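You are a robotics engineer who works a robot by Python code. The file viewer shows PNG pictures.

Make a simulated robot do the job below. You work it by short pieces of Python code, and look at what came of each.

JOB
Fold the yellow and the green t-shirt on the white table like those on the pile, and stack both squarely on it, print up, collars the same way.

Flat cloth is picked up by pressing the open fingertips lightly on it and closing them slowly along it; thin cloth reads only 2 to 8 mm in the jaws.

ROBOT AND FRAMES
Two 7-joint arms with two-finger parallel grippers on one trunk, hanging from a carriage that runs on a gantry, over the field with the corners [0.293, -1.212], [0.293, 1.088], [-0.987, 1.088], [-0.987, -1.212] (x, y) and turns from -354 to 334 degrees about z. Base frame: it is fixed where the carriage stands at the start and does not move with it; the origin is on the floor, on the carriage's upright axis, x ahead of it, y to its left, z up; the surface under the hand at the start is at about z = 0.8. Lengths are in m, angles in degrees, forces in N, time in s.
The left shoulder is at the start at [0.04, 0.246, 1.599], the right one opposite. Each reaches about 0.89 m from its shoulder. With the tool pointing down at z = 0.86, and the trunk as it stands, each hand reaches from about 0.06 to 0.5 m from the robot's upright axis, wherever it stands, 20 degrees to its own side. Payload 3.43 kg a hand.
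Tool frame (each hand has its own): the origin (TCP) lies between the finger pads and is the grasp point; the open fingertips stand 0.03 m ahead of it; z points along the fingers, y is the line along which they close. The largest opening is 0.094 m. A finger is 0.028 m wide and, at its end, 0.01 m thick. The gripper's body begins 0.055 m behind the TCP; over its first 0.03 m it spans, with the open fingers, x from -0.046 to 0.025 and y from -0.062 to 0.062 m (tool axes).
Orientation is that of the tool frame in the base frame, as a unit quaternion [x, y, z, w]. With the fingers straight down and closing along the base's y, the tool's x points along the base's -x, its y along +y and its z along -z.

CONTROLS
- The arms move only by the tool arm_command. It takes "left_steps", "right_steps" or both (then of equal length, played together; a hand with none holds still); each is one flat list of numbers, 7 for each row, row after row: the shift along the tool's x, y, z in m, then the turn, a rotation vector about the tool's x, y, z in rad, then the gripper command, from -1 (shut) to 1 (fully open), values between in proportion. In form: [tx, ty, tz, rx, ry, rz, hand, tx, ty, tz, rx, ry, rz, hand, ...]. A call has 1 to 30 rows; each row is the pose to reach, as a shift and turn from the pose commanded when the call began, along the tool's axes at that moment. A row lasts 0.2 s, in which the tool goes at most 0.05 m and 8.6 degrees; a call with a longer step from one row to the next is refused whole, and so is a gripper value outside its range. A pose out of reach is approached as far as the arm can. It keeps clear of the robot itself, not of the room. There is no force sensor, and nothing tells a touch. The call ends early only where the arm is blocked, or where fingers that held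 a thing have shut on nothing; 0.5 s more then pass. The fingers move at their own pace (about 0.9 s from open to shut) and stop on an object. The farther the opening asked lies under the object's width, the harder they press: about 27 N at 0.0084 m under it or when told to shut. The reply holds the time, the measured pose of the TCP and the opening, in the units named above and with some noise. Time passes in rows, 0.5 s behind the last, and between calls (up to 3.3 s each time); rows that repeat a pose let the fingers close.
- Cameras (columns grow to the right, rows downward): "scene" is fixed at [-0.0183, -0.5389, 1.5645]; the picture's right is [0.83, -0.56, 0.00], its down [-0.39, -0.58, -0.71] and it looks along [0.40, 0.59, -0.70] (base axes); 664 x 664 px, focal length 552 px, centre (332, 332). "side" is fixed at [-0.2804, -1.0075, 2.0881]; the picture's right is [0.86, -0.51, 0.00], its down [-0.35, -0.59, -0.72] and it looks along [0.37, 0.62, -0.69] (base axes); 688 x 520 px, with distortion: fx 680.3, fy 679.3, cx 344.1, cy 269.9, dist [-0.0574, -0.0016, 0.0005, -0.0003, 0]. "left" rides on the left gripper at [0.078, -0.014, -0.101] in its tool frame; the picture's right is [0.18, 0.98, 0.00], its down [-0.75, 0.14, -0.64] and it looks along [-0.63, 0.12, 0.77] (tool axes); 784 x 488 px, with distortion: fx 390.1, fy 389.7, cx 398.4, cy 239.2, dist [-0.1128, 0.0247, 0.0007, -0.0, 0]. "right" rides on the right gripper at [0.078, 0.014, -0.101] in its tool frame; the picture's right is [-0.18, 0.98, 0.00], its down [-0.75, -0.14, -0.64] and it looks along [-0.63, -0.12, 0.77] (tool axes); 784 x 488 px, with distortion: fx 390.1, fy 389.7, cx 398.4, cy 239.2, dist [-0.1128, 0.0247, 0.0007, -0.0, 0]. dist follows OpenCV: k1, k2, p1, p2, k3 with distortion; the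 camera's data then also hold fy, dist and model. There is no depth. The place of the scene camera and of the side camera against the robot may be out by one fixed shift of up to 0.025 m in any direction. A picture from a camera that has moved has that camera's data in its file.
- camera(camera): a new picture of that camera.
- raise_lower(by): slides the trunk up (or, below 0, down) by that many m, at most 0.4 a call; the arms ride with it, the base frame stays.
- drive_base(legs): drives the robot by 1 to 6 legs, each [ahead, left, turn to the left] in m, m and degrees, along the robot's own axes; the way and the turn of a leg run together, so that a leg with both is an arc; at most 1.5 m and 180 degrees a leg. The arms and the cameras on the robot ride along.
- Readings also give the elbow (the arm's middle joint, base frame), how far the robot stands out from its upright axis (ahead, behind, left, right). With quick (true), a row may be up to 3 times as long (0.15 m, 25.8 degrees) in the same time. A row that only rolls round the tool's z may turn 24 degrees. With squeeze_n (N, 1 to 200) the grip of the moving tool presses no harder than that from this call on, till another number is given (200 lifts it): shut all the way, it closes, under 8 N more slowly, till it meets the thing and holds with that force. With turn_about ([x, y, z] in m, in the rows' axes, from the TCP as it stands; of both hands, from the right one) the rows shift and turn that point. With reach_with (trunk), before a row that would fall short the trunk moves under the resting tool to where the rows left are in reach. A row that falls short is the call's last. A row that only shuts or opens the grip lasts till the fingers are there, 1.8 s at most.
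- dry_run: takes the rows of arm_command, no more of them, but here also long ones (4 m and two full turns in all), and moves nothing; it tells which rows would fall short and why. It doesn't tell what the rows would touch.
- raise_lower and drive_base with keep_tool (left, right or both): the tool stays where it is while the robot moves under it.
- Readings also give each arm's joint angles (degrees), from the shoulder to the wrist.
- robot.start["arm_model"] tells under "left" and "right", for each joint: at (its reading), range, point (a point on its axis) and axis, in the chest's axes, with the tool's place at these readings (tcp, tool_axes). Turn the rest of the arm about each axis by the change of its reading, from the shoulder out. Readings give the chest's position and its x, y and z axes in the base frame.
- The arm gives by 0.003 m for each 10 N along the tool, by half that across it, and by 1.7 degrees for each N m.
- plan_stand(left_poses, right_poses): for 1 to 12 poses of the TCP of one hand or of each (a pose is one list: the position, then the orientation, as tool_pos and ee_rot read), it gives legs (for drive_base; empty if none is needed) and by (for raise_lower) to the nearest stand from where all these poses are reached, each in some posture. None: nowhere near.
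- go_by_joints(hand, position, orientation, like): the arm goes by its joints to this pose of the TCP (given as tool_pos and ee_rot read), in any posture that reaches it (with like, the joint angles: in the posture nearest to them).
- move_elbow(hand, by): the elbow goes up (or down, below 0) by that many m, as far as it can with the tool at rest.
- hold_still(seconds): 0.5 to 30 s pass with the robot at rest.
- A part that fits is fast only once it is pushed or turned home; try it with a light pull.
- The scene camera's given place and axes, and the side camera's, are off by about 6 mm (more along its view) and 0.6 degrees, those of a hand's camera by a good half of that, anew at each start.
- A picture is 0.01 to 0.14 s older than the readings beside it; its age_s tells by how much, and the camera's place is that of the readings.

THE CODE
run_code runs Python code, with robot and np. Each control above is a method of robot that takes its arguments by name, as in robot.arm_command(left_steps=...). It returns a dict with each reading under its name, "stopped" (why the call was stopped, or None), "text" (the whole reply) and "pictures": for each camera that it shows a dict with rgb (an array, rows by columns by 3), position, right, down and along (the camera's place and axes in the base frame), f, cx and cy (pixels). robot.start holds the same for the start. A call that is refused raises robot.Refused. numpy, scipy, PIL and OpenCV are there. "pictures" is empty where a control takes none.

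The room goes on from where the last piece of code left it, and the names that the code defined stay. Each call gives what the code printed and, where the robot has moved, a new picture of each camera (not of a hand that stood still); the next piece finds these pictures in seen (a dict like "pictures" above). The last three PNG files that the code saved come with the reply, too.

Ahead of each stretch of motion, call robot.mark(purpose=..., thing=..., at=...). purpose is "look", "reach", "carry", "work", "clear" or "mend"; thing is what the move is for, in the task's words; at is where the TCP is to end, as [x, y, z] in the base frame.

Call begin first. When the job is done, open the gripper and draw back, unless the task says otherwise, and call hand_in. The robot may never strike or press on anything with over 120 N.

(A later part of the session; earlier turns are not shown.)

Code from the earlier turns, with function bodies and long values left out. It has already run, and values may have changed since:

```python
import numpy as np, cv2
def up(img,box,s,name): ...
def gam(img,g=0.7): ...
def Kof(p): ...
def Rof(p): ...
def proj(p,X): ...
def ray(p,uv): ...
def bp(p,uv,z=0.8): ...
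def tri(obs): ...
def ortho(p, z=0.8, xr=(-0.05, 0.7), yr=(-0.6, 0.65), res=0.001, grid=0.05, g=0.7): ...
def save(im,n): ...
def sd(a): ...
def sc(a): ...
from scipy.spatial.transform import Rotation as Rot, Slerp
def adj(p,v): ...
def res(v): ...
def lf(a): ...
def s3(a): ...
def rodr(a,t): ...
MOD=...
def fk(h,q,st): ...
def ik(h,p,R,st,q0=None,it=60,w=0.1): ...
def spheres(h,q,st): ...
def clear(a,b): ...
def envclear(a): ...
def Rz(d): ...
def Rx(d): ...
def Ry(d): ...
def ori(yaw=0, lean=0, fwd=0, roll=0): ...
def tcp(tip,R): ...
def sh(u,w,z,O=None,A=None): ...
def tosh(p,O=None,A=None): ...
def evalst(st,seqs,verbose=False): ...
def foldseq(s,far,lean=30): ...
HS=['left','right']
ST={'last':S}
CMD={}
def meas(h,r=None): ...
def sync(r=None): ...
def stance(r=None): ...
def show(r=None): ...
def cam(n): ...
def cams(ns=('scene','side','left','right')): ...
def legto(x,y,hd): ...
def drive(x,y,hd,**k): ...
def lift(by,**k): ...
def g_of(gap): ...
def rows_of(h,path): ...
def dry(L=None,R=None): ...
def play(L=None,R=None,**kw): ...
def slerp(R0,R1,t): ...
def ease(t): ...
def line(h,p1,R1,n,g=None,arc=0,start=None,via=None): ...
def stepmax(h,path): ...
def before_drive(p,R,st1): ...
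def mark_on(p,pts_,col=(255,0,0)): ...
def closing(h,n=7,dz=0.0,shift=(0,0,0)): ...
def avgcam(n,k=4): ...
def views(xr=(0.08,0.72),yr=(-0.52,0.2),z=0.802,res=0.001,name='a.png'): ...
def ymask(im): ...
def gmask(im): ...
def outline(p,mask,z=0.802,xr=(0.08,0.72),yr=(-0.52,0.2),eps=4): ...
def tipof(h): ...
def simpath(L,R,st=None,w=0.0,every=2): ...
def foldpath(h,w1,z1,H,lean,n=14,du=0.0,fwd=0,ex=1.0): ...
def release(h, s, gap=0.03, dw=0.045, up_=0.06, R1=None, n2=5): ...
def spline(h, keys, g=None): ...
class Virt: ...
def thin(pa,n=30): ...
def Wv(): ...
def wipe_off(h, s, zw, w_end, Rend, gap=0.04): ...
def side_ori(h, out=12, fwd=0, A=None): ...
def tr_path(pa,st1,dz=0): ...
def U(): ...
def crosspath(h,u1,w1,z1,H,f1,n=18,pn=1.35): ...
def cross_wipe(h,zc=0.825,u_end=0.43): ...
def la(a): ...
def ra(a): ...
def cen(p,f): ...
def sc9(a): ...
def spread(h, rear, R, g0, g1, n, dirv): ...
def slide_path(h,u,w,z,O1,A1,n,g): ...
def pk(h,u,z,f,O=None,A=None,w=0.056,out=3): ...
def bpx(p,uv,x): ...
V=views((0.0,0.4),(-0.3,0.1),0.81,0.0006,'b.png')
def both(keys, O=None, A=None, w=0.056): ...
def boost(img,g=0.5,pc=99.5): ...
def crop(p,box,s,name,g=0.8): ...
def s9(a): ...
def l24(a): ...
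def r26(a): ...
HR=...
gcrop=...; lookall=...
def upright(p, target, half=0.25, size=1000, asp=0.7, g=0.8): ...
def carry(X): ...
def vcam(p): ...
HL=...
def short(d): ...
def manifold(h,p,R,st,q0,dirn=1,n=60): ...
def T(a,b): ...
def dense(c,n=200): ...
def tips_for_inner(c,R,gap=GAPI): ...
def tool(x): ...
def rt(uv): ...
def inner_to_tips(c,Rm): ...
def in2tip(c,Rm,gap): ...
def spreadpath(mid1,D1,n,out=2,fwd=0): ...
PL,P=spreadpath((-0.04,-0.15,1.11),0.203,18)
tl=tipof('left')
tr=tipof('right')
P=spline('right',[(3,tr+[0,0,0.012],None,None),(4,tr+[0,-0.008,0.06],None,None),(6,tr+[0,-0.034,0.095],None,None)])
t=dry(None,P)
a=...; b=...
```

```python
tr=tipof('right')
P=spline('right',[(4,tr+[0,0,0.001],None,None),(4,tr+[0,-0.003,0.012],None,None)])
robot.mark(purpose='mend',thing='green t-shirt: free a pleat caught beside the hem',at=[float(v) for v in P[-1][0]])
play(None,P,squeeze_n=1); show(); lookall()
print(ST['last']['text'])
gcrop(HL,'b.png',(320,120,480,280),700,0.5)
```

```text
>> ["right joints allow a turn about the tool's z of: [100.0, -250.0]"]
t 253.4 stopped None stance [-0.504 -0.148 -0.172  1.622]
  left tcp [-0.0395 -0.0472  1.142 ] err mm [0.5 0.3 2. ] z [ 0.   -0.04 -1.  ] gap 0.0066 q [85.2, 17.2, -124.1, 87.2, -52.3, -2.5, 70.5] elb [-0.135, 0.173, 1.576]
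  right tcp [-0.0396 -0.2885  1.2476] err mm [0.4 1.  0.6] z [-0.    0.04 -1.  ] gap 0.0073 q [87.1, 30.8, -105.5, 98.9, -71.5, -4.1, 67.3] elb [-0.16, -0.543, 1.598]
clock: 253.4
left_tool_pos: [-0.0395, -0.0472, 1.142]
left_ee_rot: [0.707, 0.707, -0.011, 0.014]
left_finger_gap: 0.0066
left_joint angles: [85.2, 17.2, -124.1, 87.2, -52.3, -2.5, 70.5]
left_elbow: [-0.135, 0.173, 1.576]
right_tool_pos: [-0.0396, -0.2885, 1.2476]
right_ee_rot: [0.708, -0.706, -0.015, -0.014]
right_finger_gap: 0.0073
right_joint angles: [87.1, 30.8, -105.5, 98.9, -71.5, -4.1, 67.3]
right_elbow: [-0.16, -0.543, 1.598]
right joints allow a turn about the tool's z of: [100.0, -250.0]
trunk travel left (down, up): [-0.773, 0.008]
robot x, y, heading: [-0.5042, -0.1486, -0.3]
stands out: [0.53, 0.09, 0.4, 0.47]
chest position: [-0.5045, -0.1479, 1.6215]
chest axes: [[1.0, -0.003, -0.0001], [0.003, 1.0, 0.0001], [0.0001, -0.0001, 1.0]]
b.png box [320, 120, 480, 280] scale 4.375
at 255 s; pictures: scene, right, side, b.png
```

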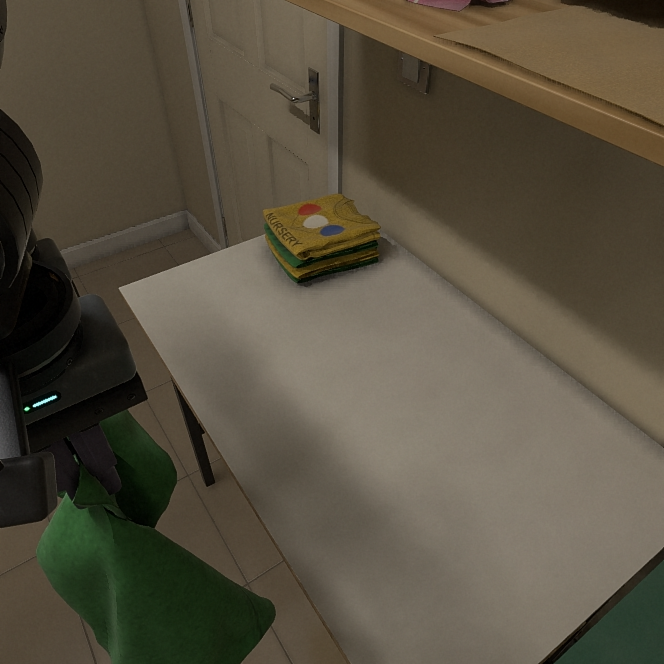

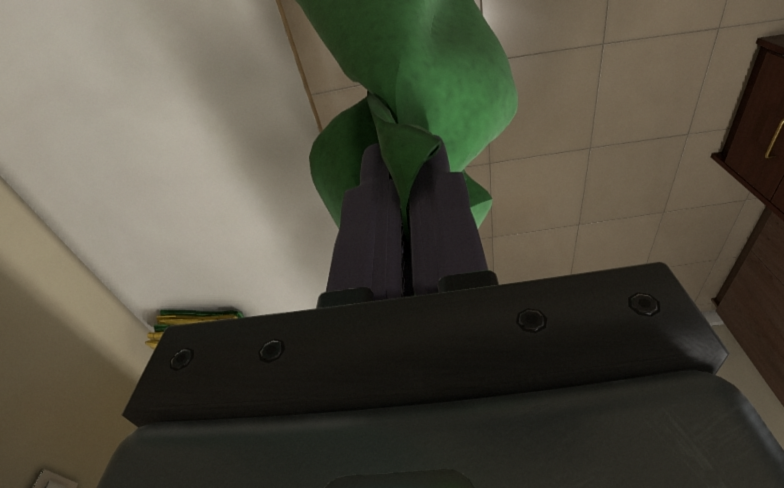

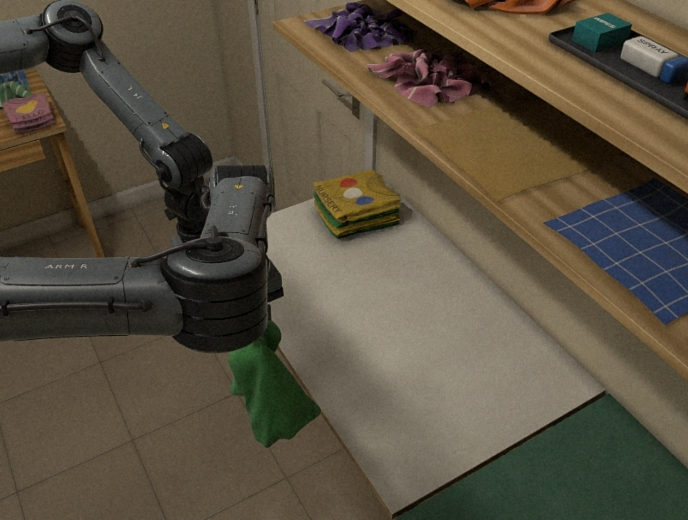

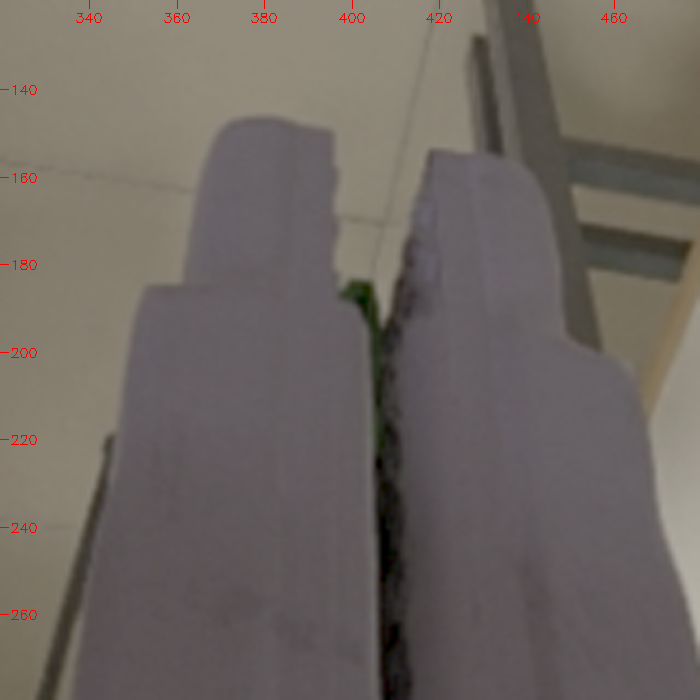

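```python
print(tri([(V['scene'],(275,608)),(V['side'],(319,410))]))
print(bp(V['side'],(272,445),0.88), bp(V['side'],(272,445),0.85))
YC=-0.15
def pair(x,z,D,fwd,out=2,yc=None):
    yc=YC if yc is None else yc
    return {h:(tcp(np.array([x,yc+s*D/2,z]),side_ori(h,out,fwd,0)),side_ori(h,out,fwd,0)) for h,s in (('left',1),('right',-1))}
def seq(*ps): return {h:[p[h] for p in ps] for h in HS}
for st,ps in [((-0.504,-0.148,0,1.62),[pair(0.06,1.16,0.21,45)]),((-0.504,-0.148,0,1.434),[pair(0.06,1.16,0.21,45)]),
              ((-0.22,-0.15,0,1.434),[pair(0.344,1.16,0.21,45),pair(0.40,1.10,0.21,50),pair(0.3,0.95,0.21,60),pair(0.2,0.86,0.21,66),pair(0.115,0.812,0.21,70),pair(0.08,0.805,0.25,70),pair(0.0,0.9,0.25,40),pair(0.02,1.0,0.25,0)])]:
    print(st,evalst(np.array(st),seq(*ps),True))
```

```text
(array([ 0.04333108, -0.34917063,  1.00199601]), [array([-2.1, -0.1]), array([1. , 0.1])])
[[-0.04232359 -0.29881246  0.88      ]] [[-0.03611596 -0.28106518  0.85      ]]
0 left [ 11.  18. -42. 100.  19. -60. -63.] 0.0 elbow [-0.38  0.18  1.3 ]
0 right [ 10.  18. -42. 100.  19. -60. -63.] 0.0 elbow [-0.38 -0.48  1.3 ]
   clear 0.118
(-0.504, -0.148, 0, 1.62) [ 0.     0.118  0.323 40.894]
0 left [ 19.  14. -29. 119.  -8. -88. -49.] 0.0 elbow [-0.33  0.17  1.13]
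0 right [ 18.  14. -29. 119.  -8. -88. -50.] 0.0 elbow [-0.33 -0.46  1.13]
   clear 0.118
(-0.504, -0.148, 0, 1.434) [ 0.     0.118  0.323 24.907]
0 left [ 19.  14. -29. 119.  -8. -88. -50.] 0.0 elbow [-0.05  0.16  1.13]
0 right [ 19.  14. -29. 119.  -8. -88. -50.] 0.0 elbow [-0.05 -0.46  1.13]
   clear 0.118
1 left [ 23.  20. -40. 106.   4. -71. -50.] 0.0 elbow [-0.03  0.19  1.15]
1 right [ 23.  20. -40. 106.   4. -71. -50.] 0.0 elbow [-0.03 -0.49  1.15]
   clear 0.118
2 left [ -8.   8. -34. 100.  31. -30. -86.] 0.0 elbow [-0.2   0.13  1.1 ]
2 right [ -8.   8. -34. 100.  31. -30. -86.] 0.0 elbow [-0.2  -0.43  1.1 ]
   clear 0.118
3 left [-22.   5. -32.  90.  29.  -2. -85.] 0.0 elbow [-0.28  0.11  1.11]
3 right [-22.   5. -32.  90.  29.  -2. -85.] 0.0 elbow [-0.28 -0.41  1.11]
   clear 0.118
4 left [-29.   3. -30.  80.  30.  18. -83.] 0.0 elbow [-0.32  0.1   1.12]
4 right [-29.   3. -30.  80.  30.  18. -83.] 0.0 elbow [-0.32 -0.4   1.12]
   clear 0.118
5 left [-33.   4. -29.  81.  29.  21. -82.] 0.0 elbow [-0.34  0.11  1.13]
5 right [-33.   4. -29.  81.  29.  21. -82.] 0.0 elbow [-0.34 -0.41  1.13]
   clear 0.158
6 left [-43.  20. -44. 122.  47. -29. -93.] 0.0 elbow [-0.39  0.19  1.18]
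6 right [-43.  20. -44. 122.  47. -29. -93.] 0.0 elbow [-0.39 -0.49  1.18]
   clear 0.158
7 left [ -19.   17.  -33.  137.   13. -111.  -65.] 0.0 elbow [-0.26  0.18  1.12]
7 right [ -19.   17.  -33.  137.   13. -111.  -65.] 0.0 elbow [-0.26 -0.48  1.11]
   clear 0.158
(-0.22, -0.15, 0, 1.434) [0.    0.118 0.072 3.927]
at 255 s; pictures: none, as the robot has not moved
```

```python
def to_pair(keys):
    # keys: (rows,x,z,D,fwd,grip)
    return [spline(h,[(n,(x,YC+s*D/2,z),side_ori(h,2,f,0),g) for n,x,z,D,f,g in keys]) for h,s in (('left',1),('right',-1))]
PL,P=to_pair([(10,0.05,1.17,0.21,50,None)])
t=dry(PL,P); print(t,stepmax('left',PL),stepmax('right',P))
if 'every row' in t:
    robot.mark(purpose='mend',thing='green t-shirt: rest it on the table to take the hem anew',at=[float(v) for v in P[-1][0]])
    play(PL,P,squeeze_n=200); show(); lookall()
    a=upright(V['scene'],(0.04,-0.15,1.0),0.3); b=upright(V['side'],(0.04,-0.15,1.0),0.3)
    save(np.hstack([a['rgb'],b['rgb']]).astype(np.uint8),'ss.png')
```

```text
every row is in reach (np.float64(0.009), np.float64(5.0)) (np.float64(0.01), np.float64(5.0))
  >> ["left joints allow a turn about the tool's z of: [250.0, -280.0]", "right joints allow a turn about the tool's z of: [280.0, -250.0]"]
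t 260.8 stopped None stance [-0.504 -0.148 -0.172  1.62 ]
  left tcp [ 0.0274 -0.0428  1.19  ] err mm [0.4 1.2 0.7] z [ 0.76 -0.03 -0.64] gap 0.0066 q [83.7, 24.1, -129.3, 102.9, -23.9, -60.4, 57.6] elb [-0.148, 0.213, 1.565]
  right tcp [ 0.0279 -0.2547  1.1893] err mm [0.9 1.3 0. ] z [ 0.77  0.03 -0.64] gap 0.007 q [81.4, 26.1, -126.8, 102.7, -20.7, -60.9, 51.5] elb [-0.157, -0.522, 1.554]
at 262 s; pictures: scene, right, left, side, ss.png
```

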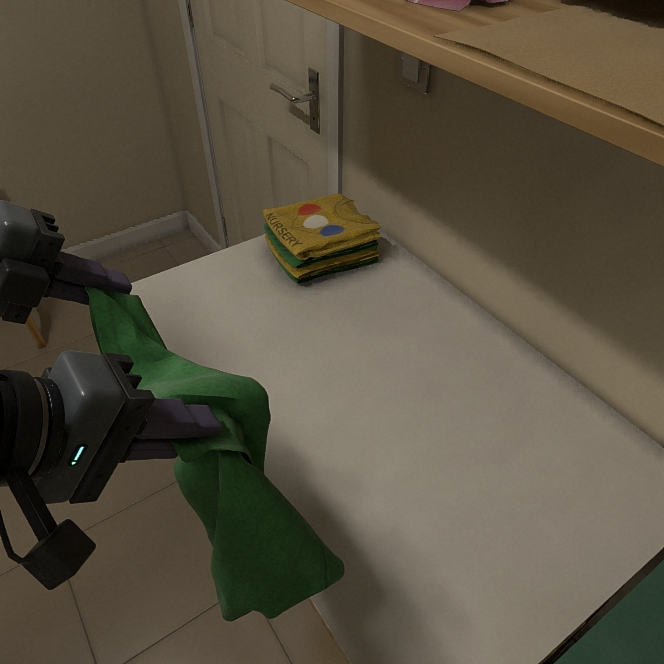

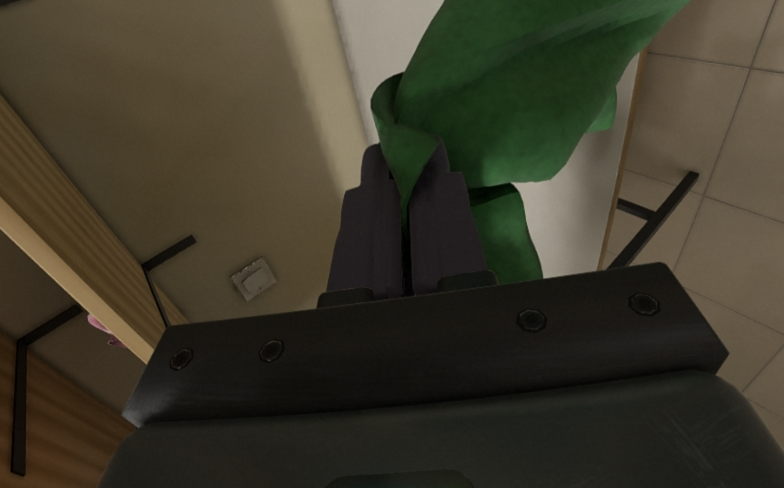

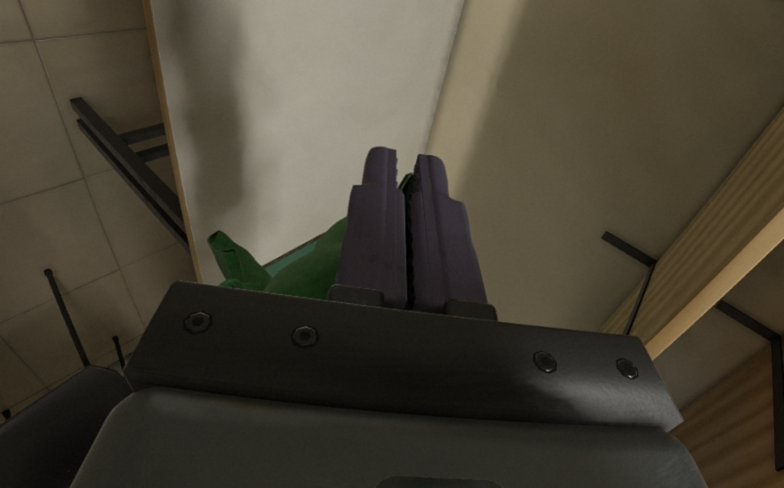

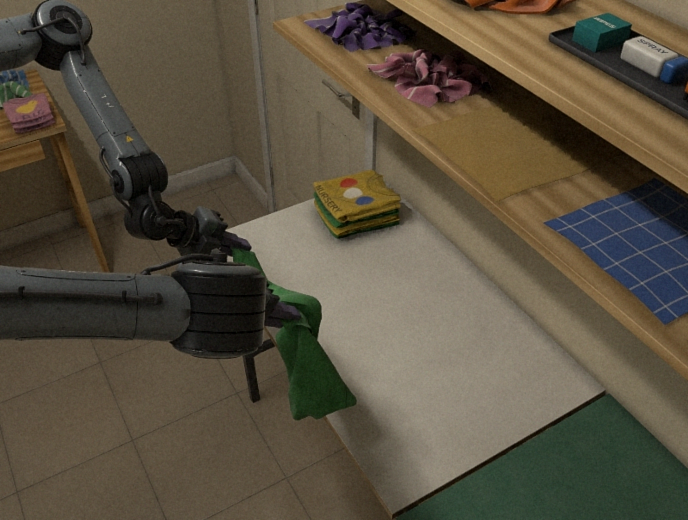

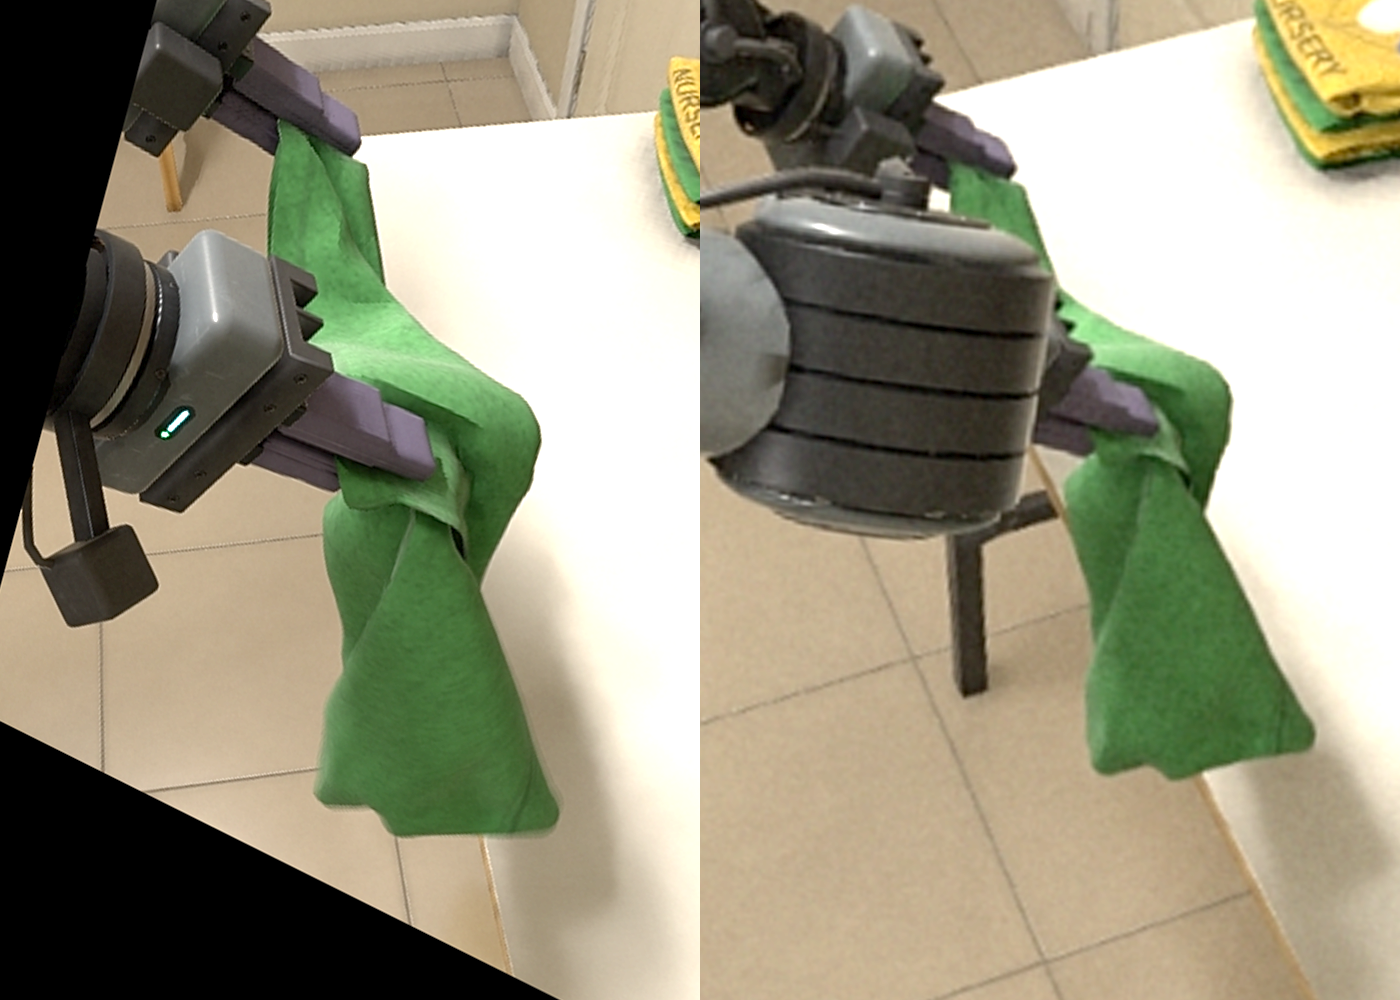

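```python
robot.mark(purpose='mend',thing='green t-shirt: rest it on the table to take the hem anew',at=[0.32,-0.255,1.19])
r=lift(-0.186,keep_tool='both'); show(); print(r['stopped'])
st=stance()
qs={h:np.radians(ST['last'][h+'_joint angles']) for h in HS}
st1=np.array([-0.21,-0.15,0,st[3]])
for h in HS:
    sp=spheres(h,qs[h],st1); print(h,envclear(sp),sp[5,:3].round(2))
```

```text
t 265.9 stopped None stance [-0.504 -0.148 -0.172  1.437]
  left tcp [ 0.0273 -0.0435  1.1905] err mm [0. 0. 0.] z [ 0.77 -0.03 -0.64] gap 0.0066 q [92.0, 31.8, -101.7, 118.7, -72.2, -53.4, 81.6] elb [-0.159, 0.25, 1.441]
  right tcp [ 0.0278 -0.2553  1.1895] err mm [0. 0. 0.] z [ 0.76  0.03 -0.64] gap 0.007 q [87.6, 33.0, -96.5, 118.2, -73.8, -54.7, 78.1] elb [-0.165, -0.554, 1.421]
None
left 0.07321301912011666 [0.13 0.25 1.44]
right 0.07249655033195304 [ 0.13 -0.55  1.42]
at 266 s; pictures: scene, side
```

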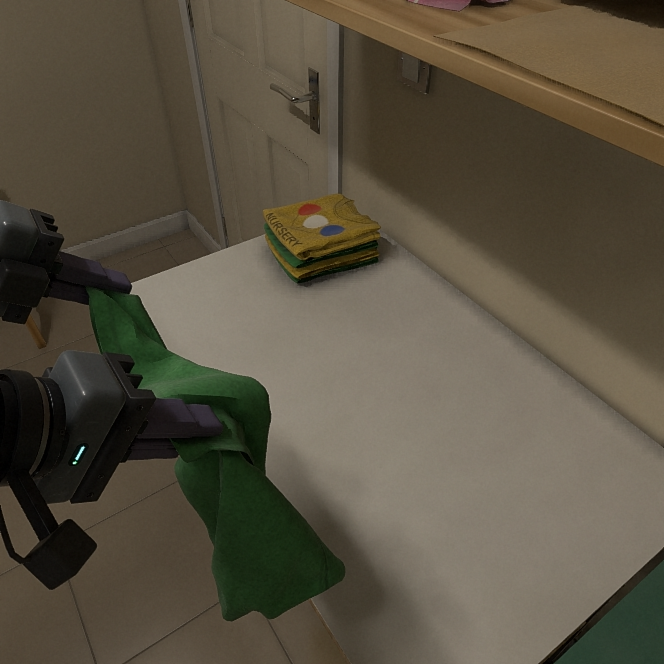

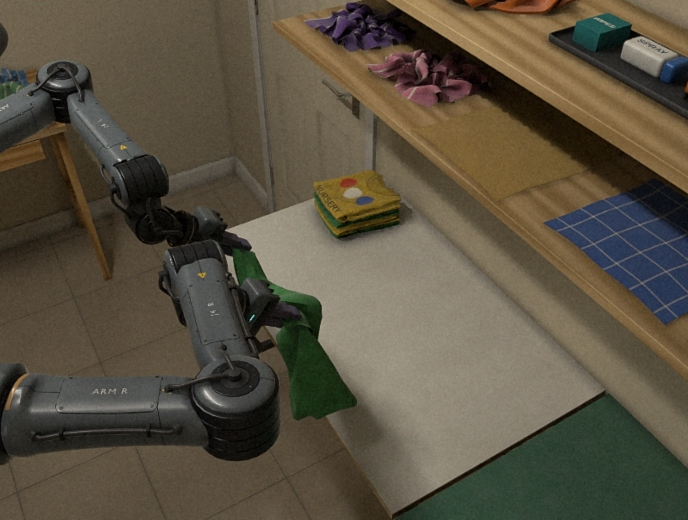

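```python
r=drive(-0.22,-0.15,0); show(); print(r['stopped'])
PL,P=to_pair([(4,0.345,1.10,0.21,54,None),(5,0.28,0.97,0.21,60,None),(5,0.19,0.87,0.21,66,None),(5,0.122,0.822,0.21,70,None)])
print(dry(PL,P),stepmax('left',PL),stepmax('right',P)); simpath(PL,P,every=3)
```

```text
t 268.8 stopped None stance [-0.216 -0.15   0.006  1.437]
  left tcp [ 0.3154 -0.0436  1.1898] err mm [0. 0. 0.] z [ 0.77 -0.03 -0.64] gap 0.0066 q [91.9, 31.9, -101.7, 118.6, -72.0, -53.5, 81.4] elb [0.128, 0.249, 1.441]
  right tcp [ 0.3163 -0.2552  1.1894] err mm [0. 0. 0.] z [ 0.76  0.04 -0.64] gap 0.007 q [87.6, 32.9, -96.5, 118.2, -74.0, -54.8, 78.3] elb [0.125, -0.554, 1.421]
None
left hand would fall short: row 10, 11, 12 (row 10: joint 3 at its end (1 is at the shoulder); short by 0.024 m and 1.0 degrees; another posture of the arm reaches the last pose; with reach_with the robot looks for a place from which the rows are in reach)
right hand would fall short: row 10, 11, 12 (row 10: joint 3 at its end (1 is at the shoulder); short by 0.024 m and 1.0 degrees; another posture of the arm reaches the last pose; with reach_with the robot looks for a place from which the rows are in reach) (np.float64(0.033), np.float64(1.2)) (np.float64(0.033), np.float64(1.2))
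1  l q[90, 32, -104, 118, -67, -56, 78] e0.000 elb[0.13, 0.25, 1.43] env0.088 r q[87, 33, -100, 117, -68, -57, 75] e0.000 elb[0.12, -0.56, 1.42] env0.088 clr 0.117
4  l q[81, 35, -106, 115, -43, -66, 55] e0.000 elb[0.11, 0.27, 1.38] env0.139 r q[79, 36, -105, 115, -43, -66, 53] e0.000 elb[0.11, -0.57, 1.37] env0.139 clr 0.118
7  l q[83, 28, -133, 112, -1, -73, 37] e0.000 elb[0.13, 0.24, 1.38] env0.167 r q[82, 29, -132, 112, 1, -73, 36] e0.000 elb[0.13, -0.54, 1.38] env0.168 clr 0.118
10  l q[82, 11, -145, 106, 14, -82, 49] e0.122 elb[0.15, 0.14, 1.36] env0.142 r q[82, 11, -145, 106, 16, -82, 46] e0.128 elb[0.15, -0.44, 1.36] env0.142 clr 0.000
13  l q[69, 1, -145, 96, -34, -91, 97] e0.089 elb[0.13, 0.08, 1.29] env0.173 r q[69, 1, -145, 96, -33, -91, 96] e0.092 elb[0.13, -0.38, 1.29] env0.173 clr 0.020
16  l q[54, -1, -145, 83, -58, -99, 117] e0.041 elb[0.08, 0.07, 1.22] env0.243 r q[54, -1, -145, 83, -58, -99, 117] e0.041 elb[0.08, -0.37, 1.22] env0.243 clr 0.024
19  l q[45, -2, -145, 75, -63, -104, 122] e0.029 elb[0.05, 0.07, 1.18] env0.295 r q[45, -2, -145, 75, -63, -104, 122] e0.028 elb[0.05, -0.37, 1.18] env0.295 clr 0.024
at 269 s; pictures: scene, right, left, side
```

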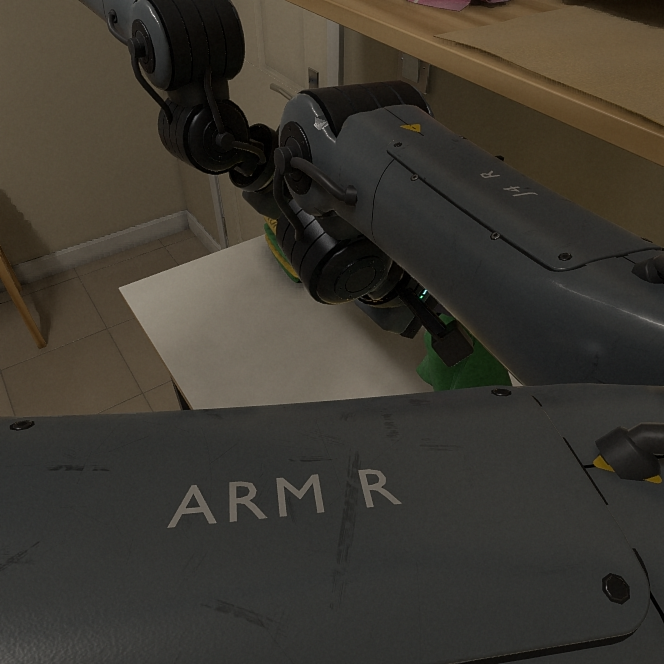

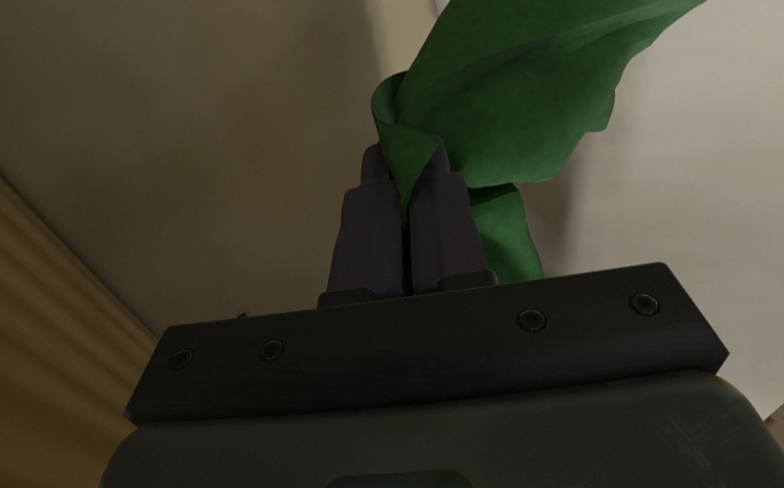

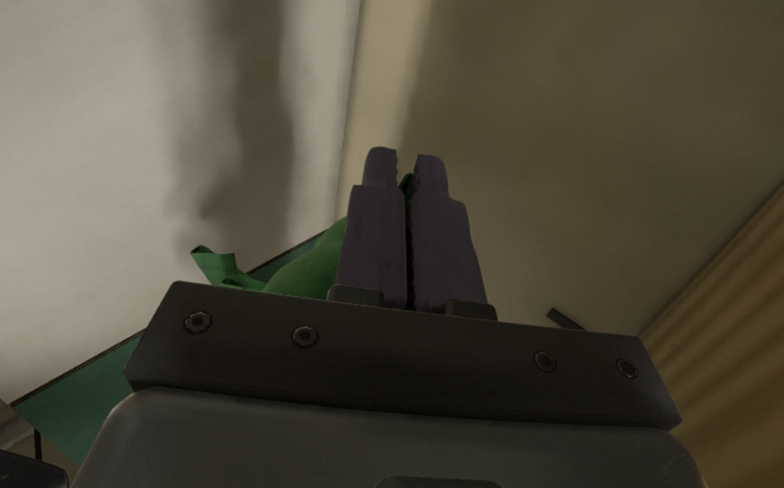

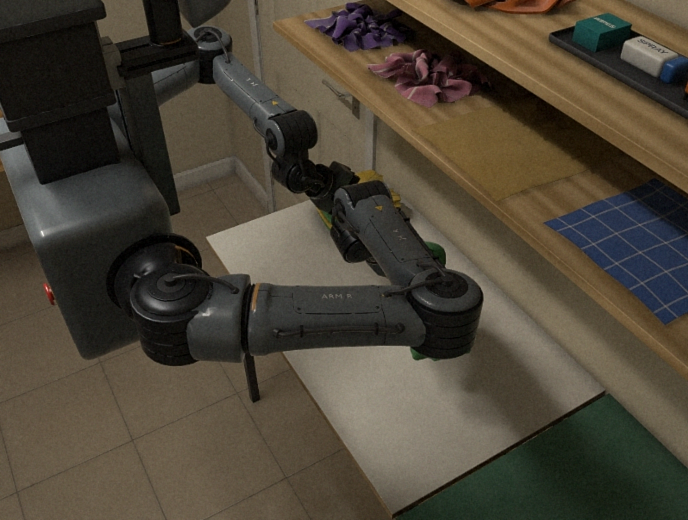

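```python
def selfmotion(h,p,R,q,st,n=400):
    m=MOD[h]; lo,hi=m['rng'].T; out=[]; prev=None
    for k in range(n):
        x,Rx,ps,axs=fk(h,q,st)
        e=np.r_[p-x,0.3*Rot.from_matrix(R@Rx.T).as_rotvec()]
        J=np.vstack([np.cross(axs,x-ps).T,0.3*axs.T]); nv=np.linalg.svd(J)[2][-1]
        if prev is None:
            if fk(h,q+0.01*nv,st)[2][3][2]>ps[3][2]: nv=-nv
        elif nv@prev<0: nv=-nv
        prev=nv; q=q+np.linalg.pinv(J)@e+0.02*nv
        out.append((ps[3].copy(),q.copy(),np.degrees(np.minimum(q-lo,hi-q).min())))
        if len(out)>5 and ps[3][2]>out[-5][0][2]: break
    return out
st=stance(); q=np.radians(ST['last']['left_joint angles'])
print(np.degrees(MOD['left']['rng']).round().tolist())
for k in (None,3,5):
    pp,RR=(CMD['left'] if k is None else PL[k][:2])
    q2,e=ik('left',pp,RR,st,q,it=10,w=0)
    o=selfmotion('left',pp,RR,q2,st); print('row',k,pp.round(3))
    for a in o[::12]: print('  ',a[0].round(2),np.degrees(a[1]).round(),round(a[2]))
```

```text
[[-66.0, 170.0], [-23.0, 147.0], [-147.0, 147.0], [2.0, 144.0], [-84.0, 84.0], [-115.0, 115.0], [-172.0, 172.0]]
row None [ 0.315 -0.044  1.19 ]
   [0.13 0.25 1.45] [  93.   32. -103.  119.  -72.  -53.   82.] 12
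   [0.12 0.26 1.41] [ 85.  33. -93. 118. -76. -56.  78.] 8
   [0.12 0.26 1.38] [ 77.  34. -84. 118. -81. -59.  75.] 3
   [0.11 0.26 1.34] [ 69.  33. -75. 117. -86. -63.  72.] -2
   [0.1  0.25 1.31] [ 62.  31. -66. 116. -90. -66.  69.] -6
   [0.09 0.24 1.28] [ 55.  29. -57. 116. -96. -70.  66.] -12
   [0.08 0.22 1.24] [  48.   25.  -48.  115. -102.  -74.   64.] -18
   [0.07 0.19 1.22] [  44.   20.  -41.  114. -110.  -78.   64.] -26
   [0.06 0.17 1.2 ] [  41.   15.  -36.  112. -120.  -81.   69.] -36
   [0.06 0.15 1.2 ] [  41.   12.  -35.  111. -130.  -82.   77.] -46
row 3 [ 0.321 -0.044  1.118]
   [0.12 0.26 1.4 ] [  85.   33. -111.  114.  -45.  -64.   61.] 30
   [0.11 0.27 1.38] [  79.   36. -104.  115.  -43.  -66.   53.] 29
   [0.1  0.28 1.35] [ 72.  38. -97. 115. -39. -68.  44.] 29
   [0.08 0.29 1.33] [ 66.  40. -91. 115. -35. -70.  34.] 29
   [0.07 0.29 1.3 ] [ 60.  41. -86. 116. -29. -71.  25.] 28
   [0.05 0.3  1.28] [ 55.  41. -81. 116. -23. -72.  15.] 28
   [0.04 0.3  1.27] [ 50.  41. -77. 116. -16. -72.   5.] 28
   [0.03 0.3  1.25] [ 45.  41. -73. 116.  -9. -73.  -5.] 28
   [0.01 0.29 1.23] [ 40.  40. -70. 116.  -1. -73. -15.] 28
   [0.   0.28 1.22] [ 36.  38. -67. 116.   7. -73. -25.] 28
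   [-0.01  0.28  1.2 ] [ 32.  37. -64. 116.  14. -72. -35.] 28
   [-0.02  0.26  1.19] [ 28.  34. -61. 116.  22. -72. -45.] 28
   [-0.03  0.25  1.17] [ 25.  31. -58. 116.  29. -71. -55.] 28
   [-0.05  0.23  1.15] [ 21.  27. -54. 115.  35. -70. -66.] 29
   [-0.06  0.21  1.14] [ 17.  23. -50. 115.  40. -68. -76.] 29
   [-0.08  0.18  1.12] [ 13.  17. -45. 115.  43. -66. -86.] 29
   [-0.1   0.15  1.11] [  9.  11. -40. 114.  46. -64. -96.] 30
   [-0.12  0.11  1.1 ] [   5.    4.  -34.  114.   46.  -61. -106.] 27
row 5 [ 0.304 -0.044  1.067]
   [0.14 0.22 1.42] [  90.   26. -130.  112.  -28.  -69.   62.] 17
   [0.13 0.24 1.4 ] [  86.   29. -126.  113.  -22.  -70.   52.] 21
   [0.12 0.26 1.38] [  82.   33. -122.  113.  -15.  -70.   42.] 25
   [0.11 0.27 1.36] [  78.   35. -119.  113.   -8.  -71.   31.] 28
   [0.1  0.28 1.34] [  74.   37. -116.  113.   -1.  -71.   21.] 31
   [0.08 0.28 1.33] [  69.   39. -112.  113.    6.  -71.   11.] 31
   [0.07 0.29 1.31] [  64.   40. -108.  113.   13.  -70.    1.] 31
   [0.06 0.29 1.29] [  59.   40. -103.  113.   19.  -70.   -9.] 31
   [0.04 0.29 1.27] [ 53.  40. -98. 112.  25. -69. -18.] 32
   [0.03 0.29 1.24] [ 47.  40. -92. 112.  30. -68. -28.] 32
   [0.01 0.28 1.22] [ 40.  38. -85. 112.  34. -67. -37.] 32
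   [-0.01  0.27  1.2 ] [ 34.  37. -78. 112.  38. -65. -46.] 32
   [-0.03  0.26  1.18] [ 27.  34. -71. 111.  40. -63. -54.] 33
   [-0.05  0.25  1.16] [ 21.  30. -63. 111.  42. -61. -63.] 33
   [-0.08  0.22  1.14] [ 14.  26. -56. 111.  42. -58. -71.] 33
   [-0.1   0.2   1.12] [  9.  21. -48. 111.  41. -56. -79.] 33
   [-0.13  0.16  1.11] [  4.  15. -41. 111.  40. -53. -87.] 33
   [-0.15  0.13  1.1 ] [ -1.   8. -35. 112.  38. -50. -95.] 31
   [-0.17  0.08  1.1 ] [  -5.   -0.  -28.  112.   35.  -48. -103.] 23
at 269 s; pictures: none, as the robot has not moved
```

```python
PL,P=to_pair([(5,0.335,1.07,0.21,55,None)])
t=dry(PL,P); print(t)
if 'every row' in t:
    robot.mark(purpose='mend',thing='green t-shirt: rest it on the table to take the hem anew',at=[0.094,-0.255,0.832])
    play(PL,P); show()
    for h in HS:
        z=ST['last'][h+'_elbow'][2]
        r=robot.move_elbow(hand=h,by=float(1.16-z)); ST['last']=r; print(r['stopped'])
    sync(); show()
    PL,P=to_pair([(5,0.275,0.96,0.21,61,None),(5,0.19,0.87,0.21,66,None),(5,0.122,0.822,0.21,70,None)])
    print(dry(PL,P),stepmax('left',PL),stepmax('right',P)); simpath(PL,P,every=3)
```

```text
every row is in reach
  >> ["left joints allow a turn about the tool's z of: [270.0, -280.0]", "right joints allow a turn about the tool's z of: [280.0, -270.0]"]
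t 273.3 stopped None stance [-0.216 -0.15   0.006  1.437]
  left tcp [ 0.3113 -0.0439  1.0878] err mm [0.9 0.1 0.6] z [ 0.82 -0.04 -0.57] gap 0.0066 q [88.5, 29.5, -122.3, 113.5, -34.6, -66.2, 61.4] elb [0.131, 0.24, 1.412]
  right tcp [ 0.3108 -0.2565  1.0873] err mm [ 0.4 -0.5  0.1] z [ 0.82  0.03 -0.58] gap 0.007 q [85.3, 31.5, -118.7, 113.6, -34.1, -67.4, 57.4] elb [0.125, -0.55, 1.397]
None
None
t 278.2 stopped None stance [-0.216 -0.15   0.006  1.437]
  left tcp [ 0.3105 -0.0436  1.0873] err mm [0. 0. 0.] z [ 0.82 -0.04 -0.57] gap 0.0066 q [22.4, 31.3, -61.1, 113.6, 35.8, -65.6, -59.2] elb [-0.046, 0.249, 1.162]
  right tcp [ 0.3107 -0.2559  1.0875] err mm [0. 0. 0.] z [ 0.82  0.04 -0.57] gap 0.007 q [22.2, 31.0, -61.0, 113.5, 36.6, -65.4, -60.2] elb [-0.047, -0.547, 1.16]
every row is in reach (np.float64(0.027), np.float64(1.2)) (np.float64(0.027), np.float64(1.2))
1  l q[22, 32, -66, 112, 42, -61, -60] e0.000 elb[-0.05, 0.25, 1.16] env0.200 r q[22, 32, -66, 112, 42, -61, -61] e0.000 elb[-0.05, -0.55, 1.16] env0.200 clr 0.119
4  l q[16, 31, -72, 105, 52, -47, -63] e0.000 elb[-0.08, 0.24, 1.14] env0.283 r q[15, 30, -72, 105, 52, -47, -64] e0.000 elb[-0.08, -0.54, 1.14] env0.283 clr 0.118
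7  l q[7, 27, -72, 97, 56, -32, -64] e0.000 elb[-0.13, 0.23, 1.13] env0.364 r q[6, 27, -71, 97, 56, -32, -64] e0.000 elb[-0.13, -0.52, 1.12] env0.364 clr 0.118
10  l q[-3, 23, -69, 89, 58, -18, -64] e0.000 elb[-0.18, 0.2, 1.11] env0.440 r q[-3, 23, -68, 89, 58, -17, -64] e0.000 elb[-0.18, -0.5, 1.11] env0.440 clr 0.118
13  l q[-11, 19, -64, 81, 58, -5, -63] e0.000 elb[-0.22, 0.18, 1.11] env0.446 r q[-11, 19, -64, 81, 57, -5, -63] e0.000 elb[-0.22, -0.48, 1.11] env0.446 clr 0.118
15  l q[-14, 16, -61, 77, 57, 2, -63] e0.000 elb[-0.24, 0.16, 1.11] env0.446 r q[-14, 16, -61, 77, 57, 2, -63] e0.000 elb[-0.24, -0.46, 1.11] env0.446 clr 0.118
at 278 s; pictures: scene, right, left, side
```

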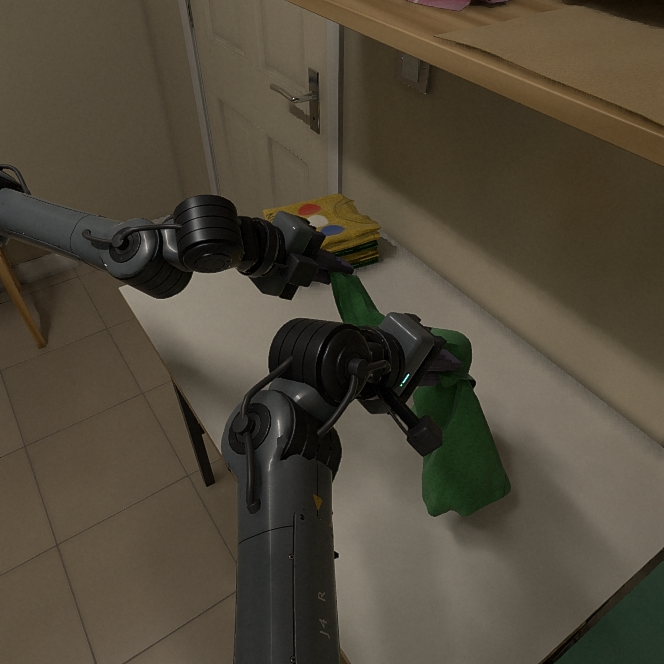

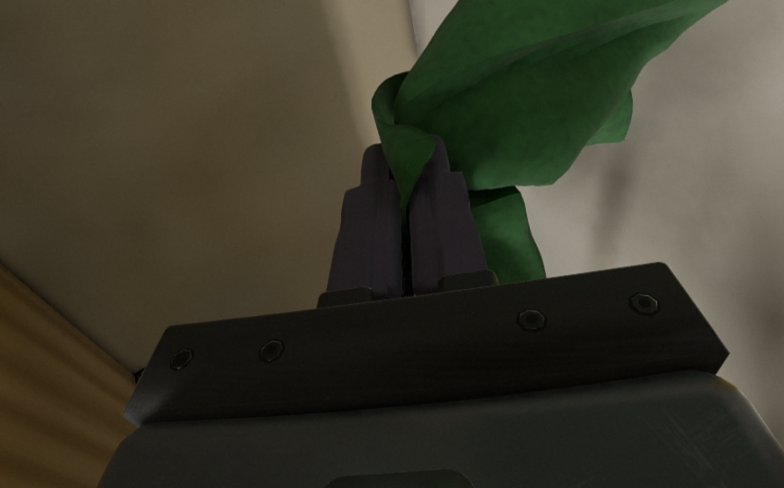

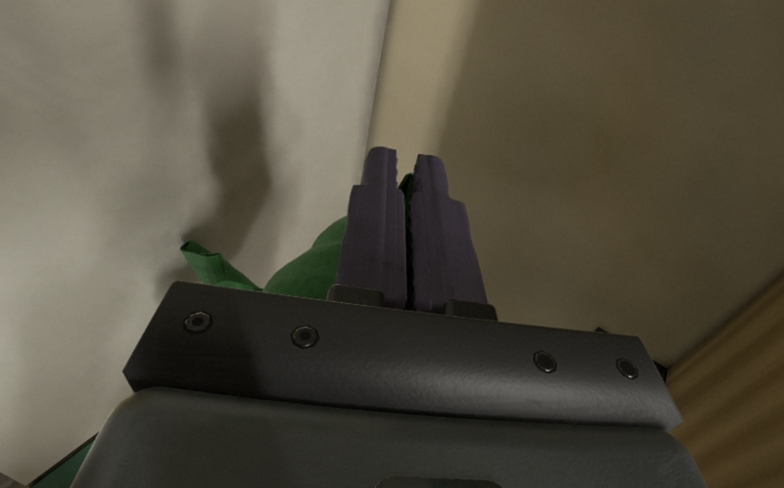

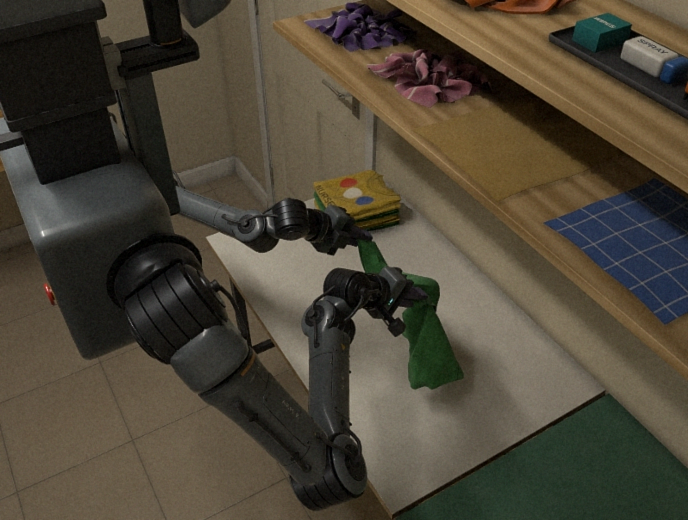

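```python
PL,P=to_pair([(5,0.305,0.965,0.21,60,None),(5,0.215,0.875,0.21,65,None),(6,0.125,0.828,0.21,70,None)])
t=dry(PL,P); print(t)
if 'every row' in t:
    play(PL,P); show(); lookall()
    gcrop(HR,'a.png',(250,20,570,300),900,0.6)
    gcrop(V['scene'],'c.png',(150,350,470,640),1000,0.9)
    gcrop(HL,'b.png',(250,20,570,300),900,0.6)
```

```text
every row is in reach
  >> ["left joints allow a turn about the tool's z of: [120.0, -270.0]", "right joints allow a turn about the tool's z of: [270.0, -120.0]"]
t 283.4 stopped None stance [-0.216 -0.15   0.006  1.438]
  left tcp [ 0.0966 -0.0444  0.8384] err mm [-0.2 -0.4  0.1] z [ 0.94 -0.04 -0.34] gap 0.0066 q [-1.3, 20.1, -84.2, 74.1, 71.7, -12.3, -52.3] elb [-0.18, 0.184, 1.109]
  right tcp [ 0.0958 -0.2549  0.8391] err mm [-1.   1.1  0.8] z [ 0.94  0.03 -0.34] gap 0.007 q [-1.5, 20.2, -84.0, 74.4, 71.7, -12.4, -52.8] elb [-0.181, -0.484, 1.109]
a.png box [250, 20, 570, 300] scale 2.812
c.png box [150, 350, 470, 640] scale 3.125
b.png box [250, 20, 570, 300] scale 2.812
at 285 s; pictures: scene, right, left, side, a.png, c.png, b.png
```

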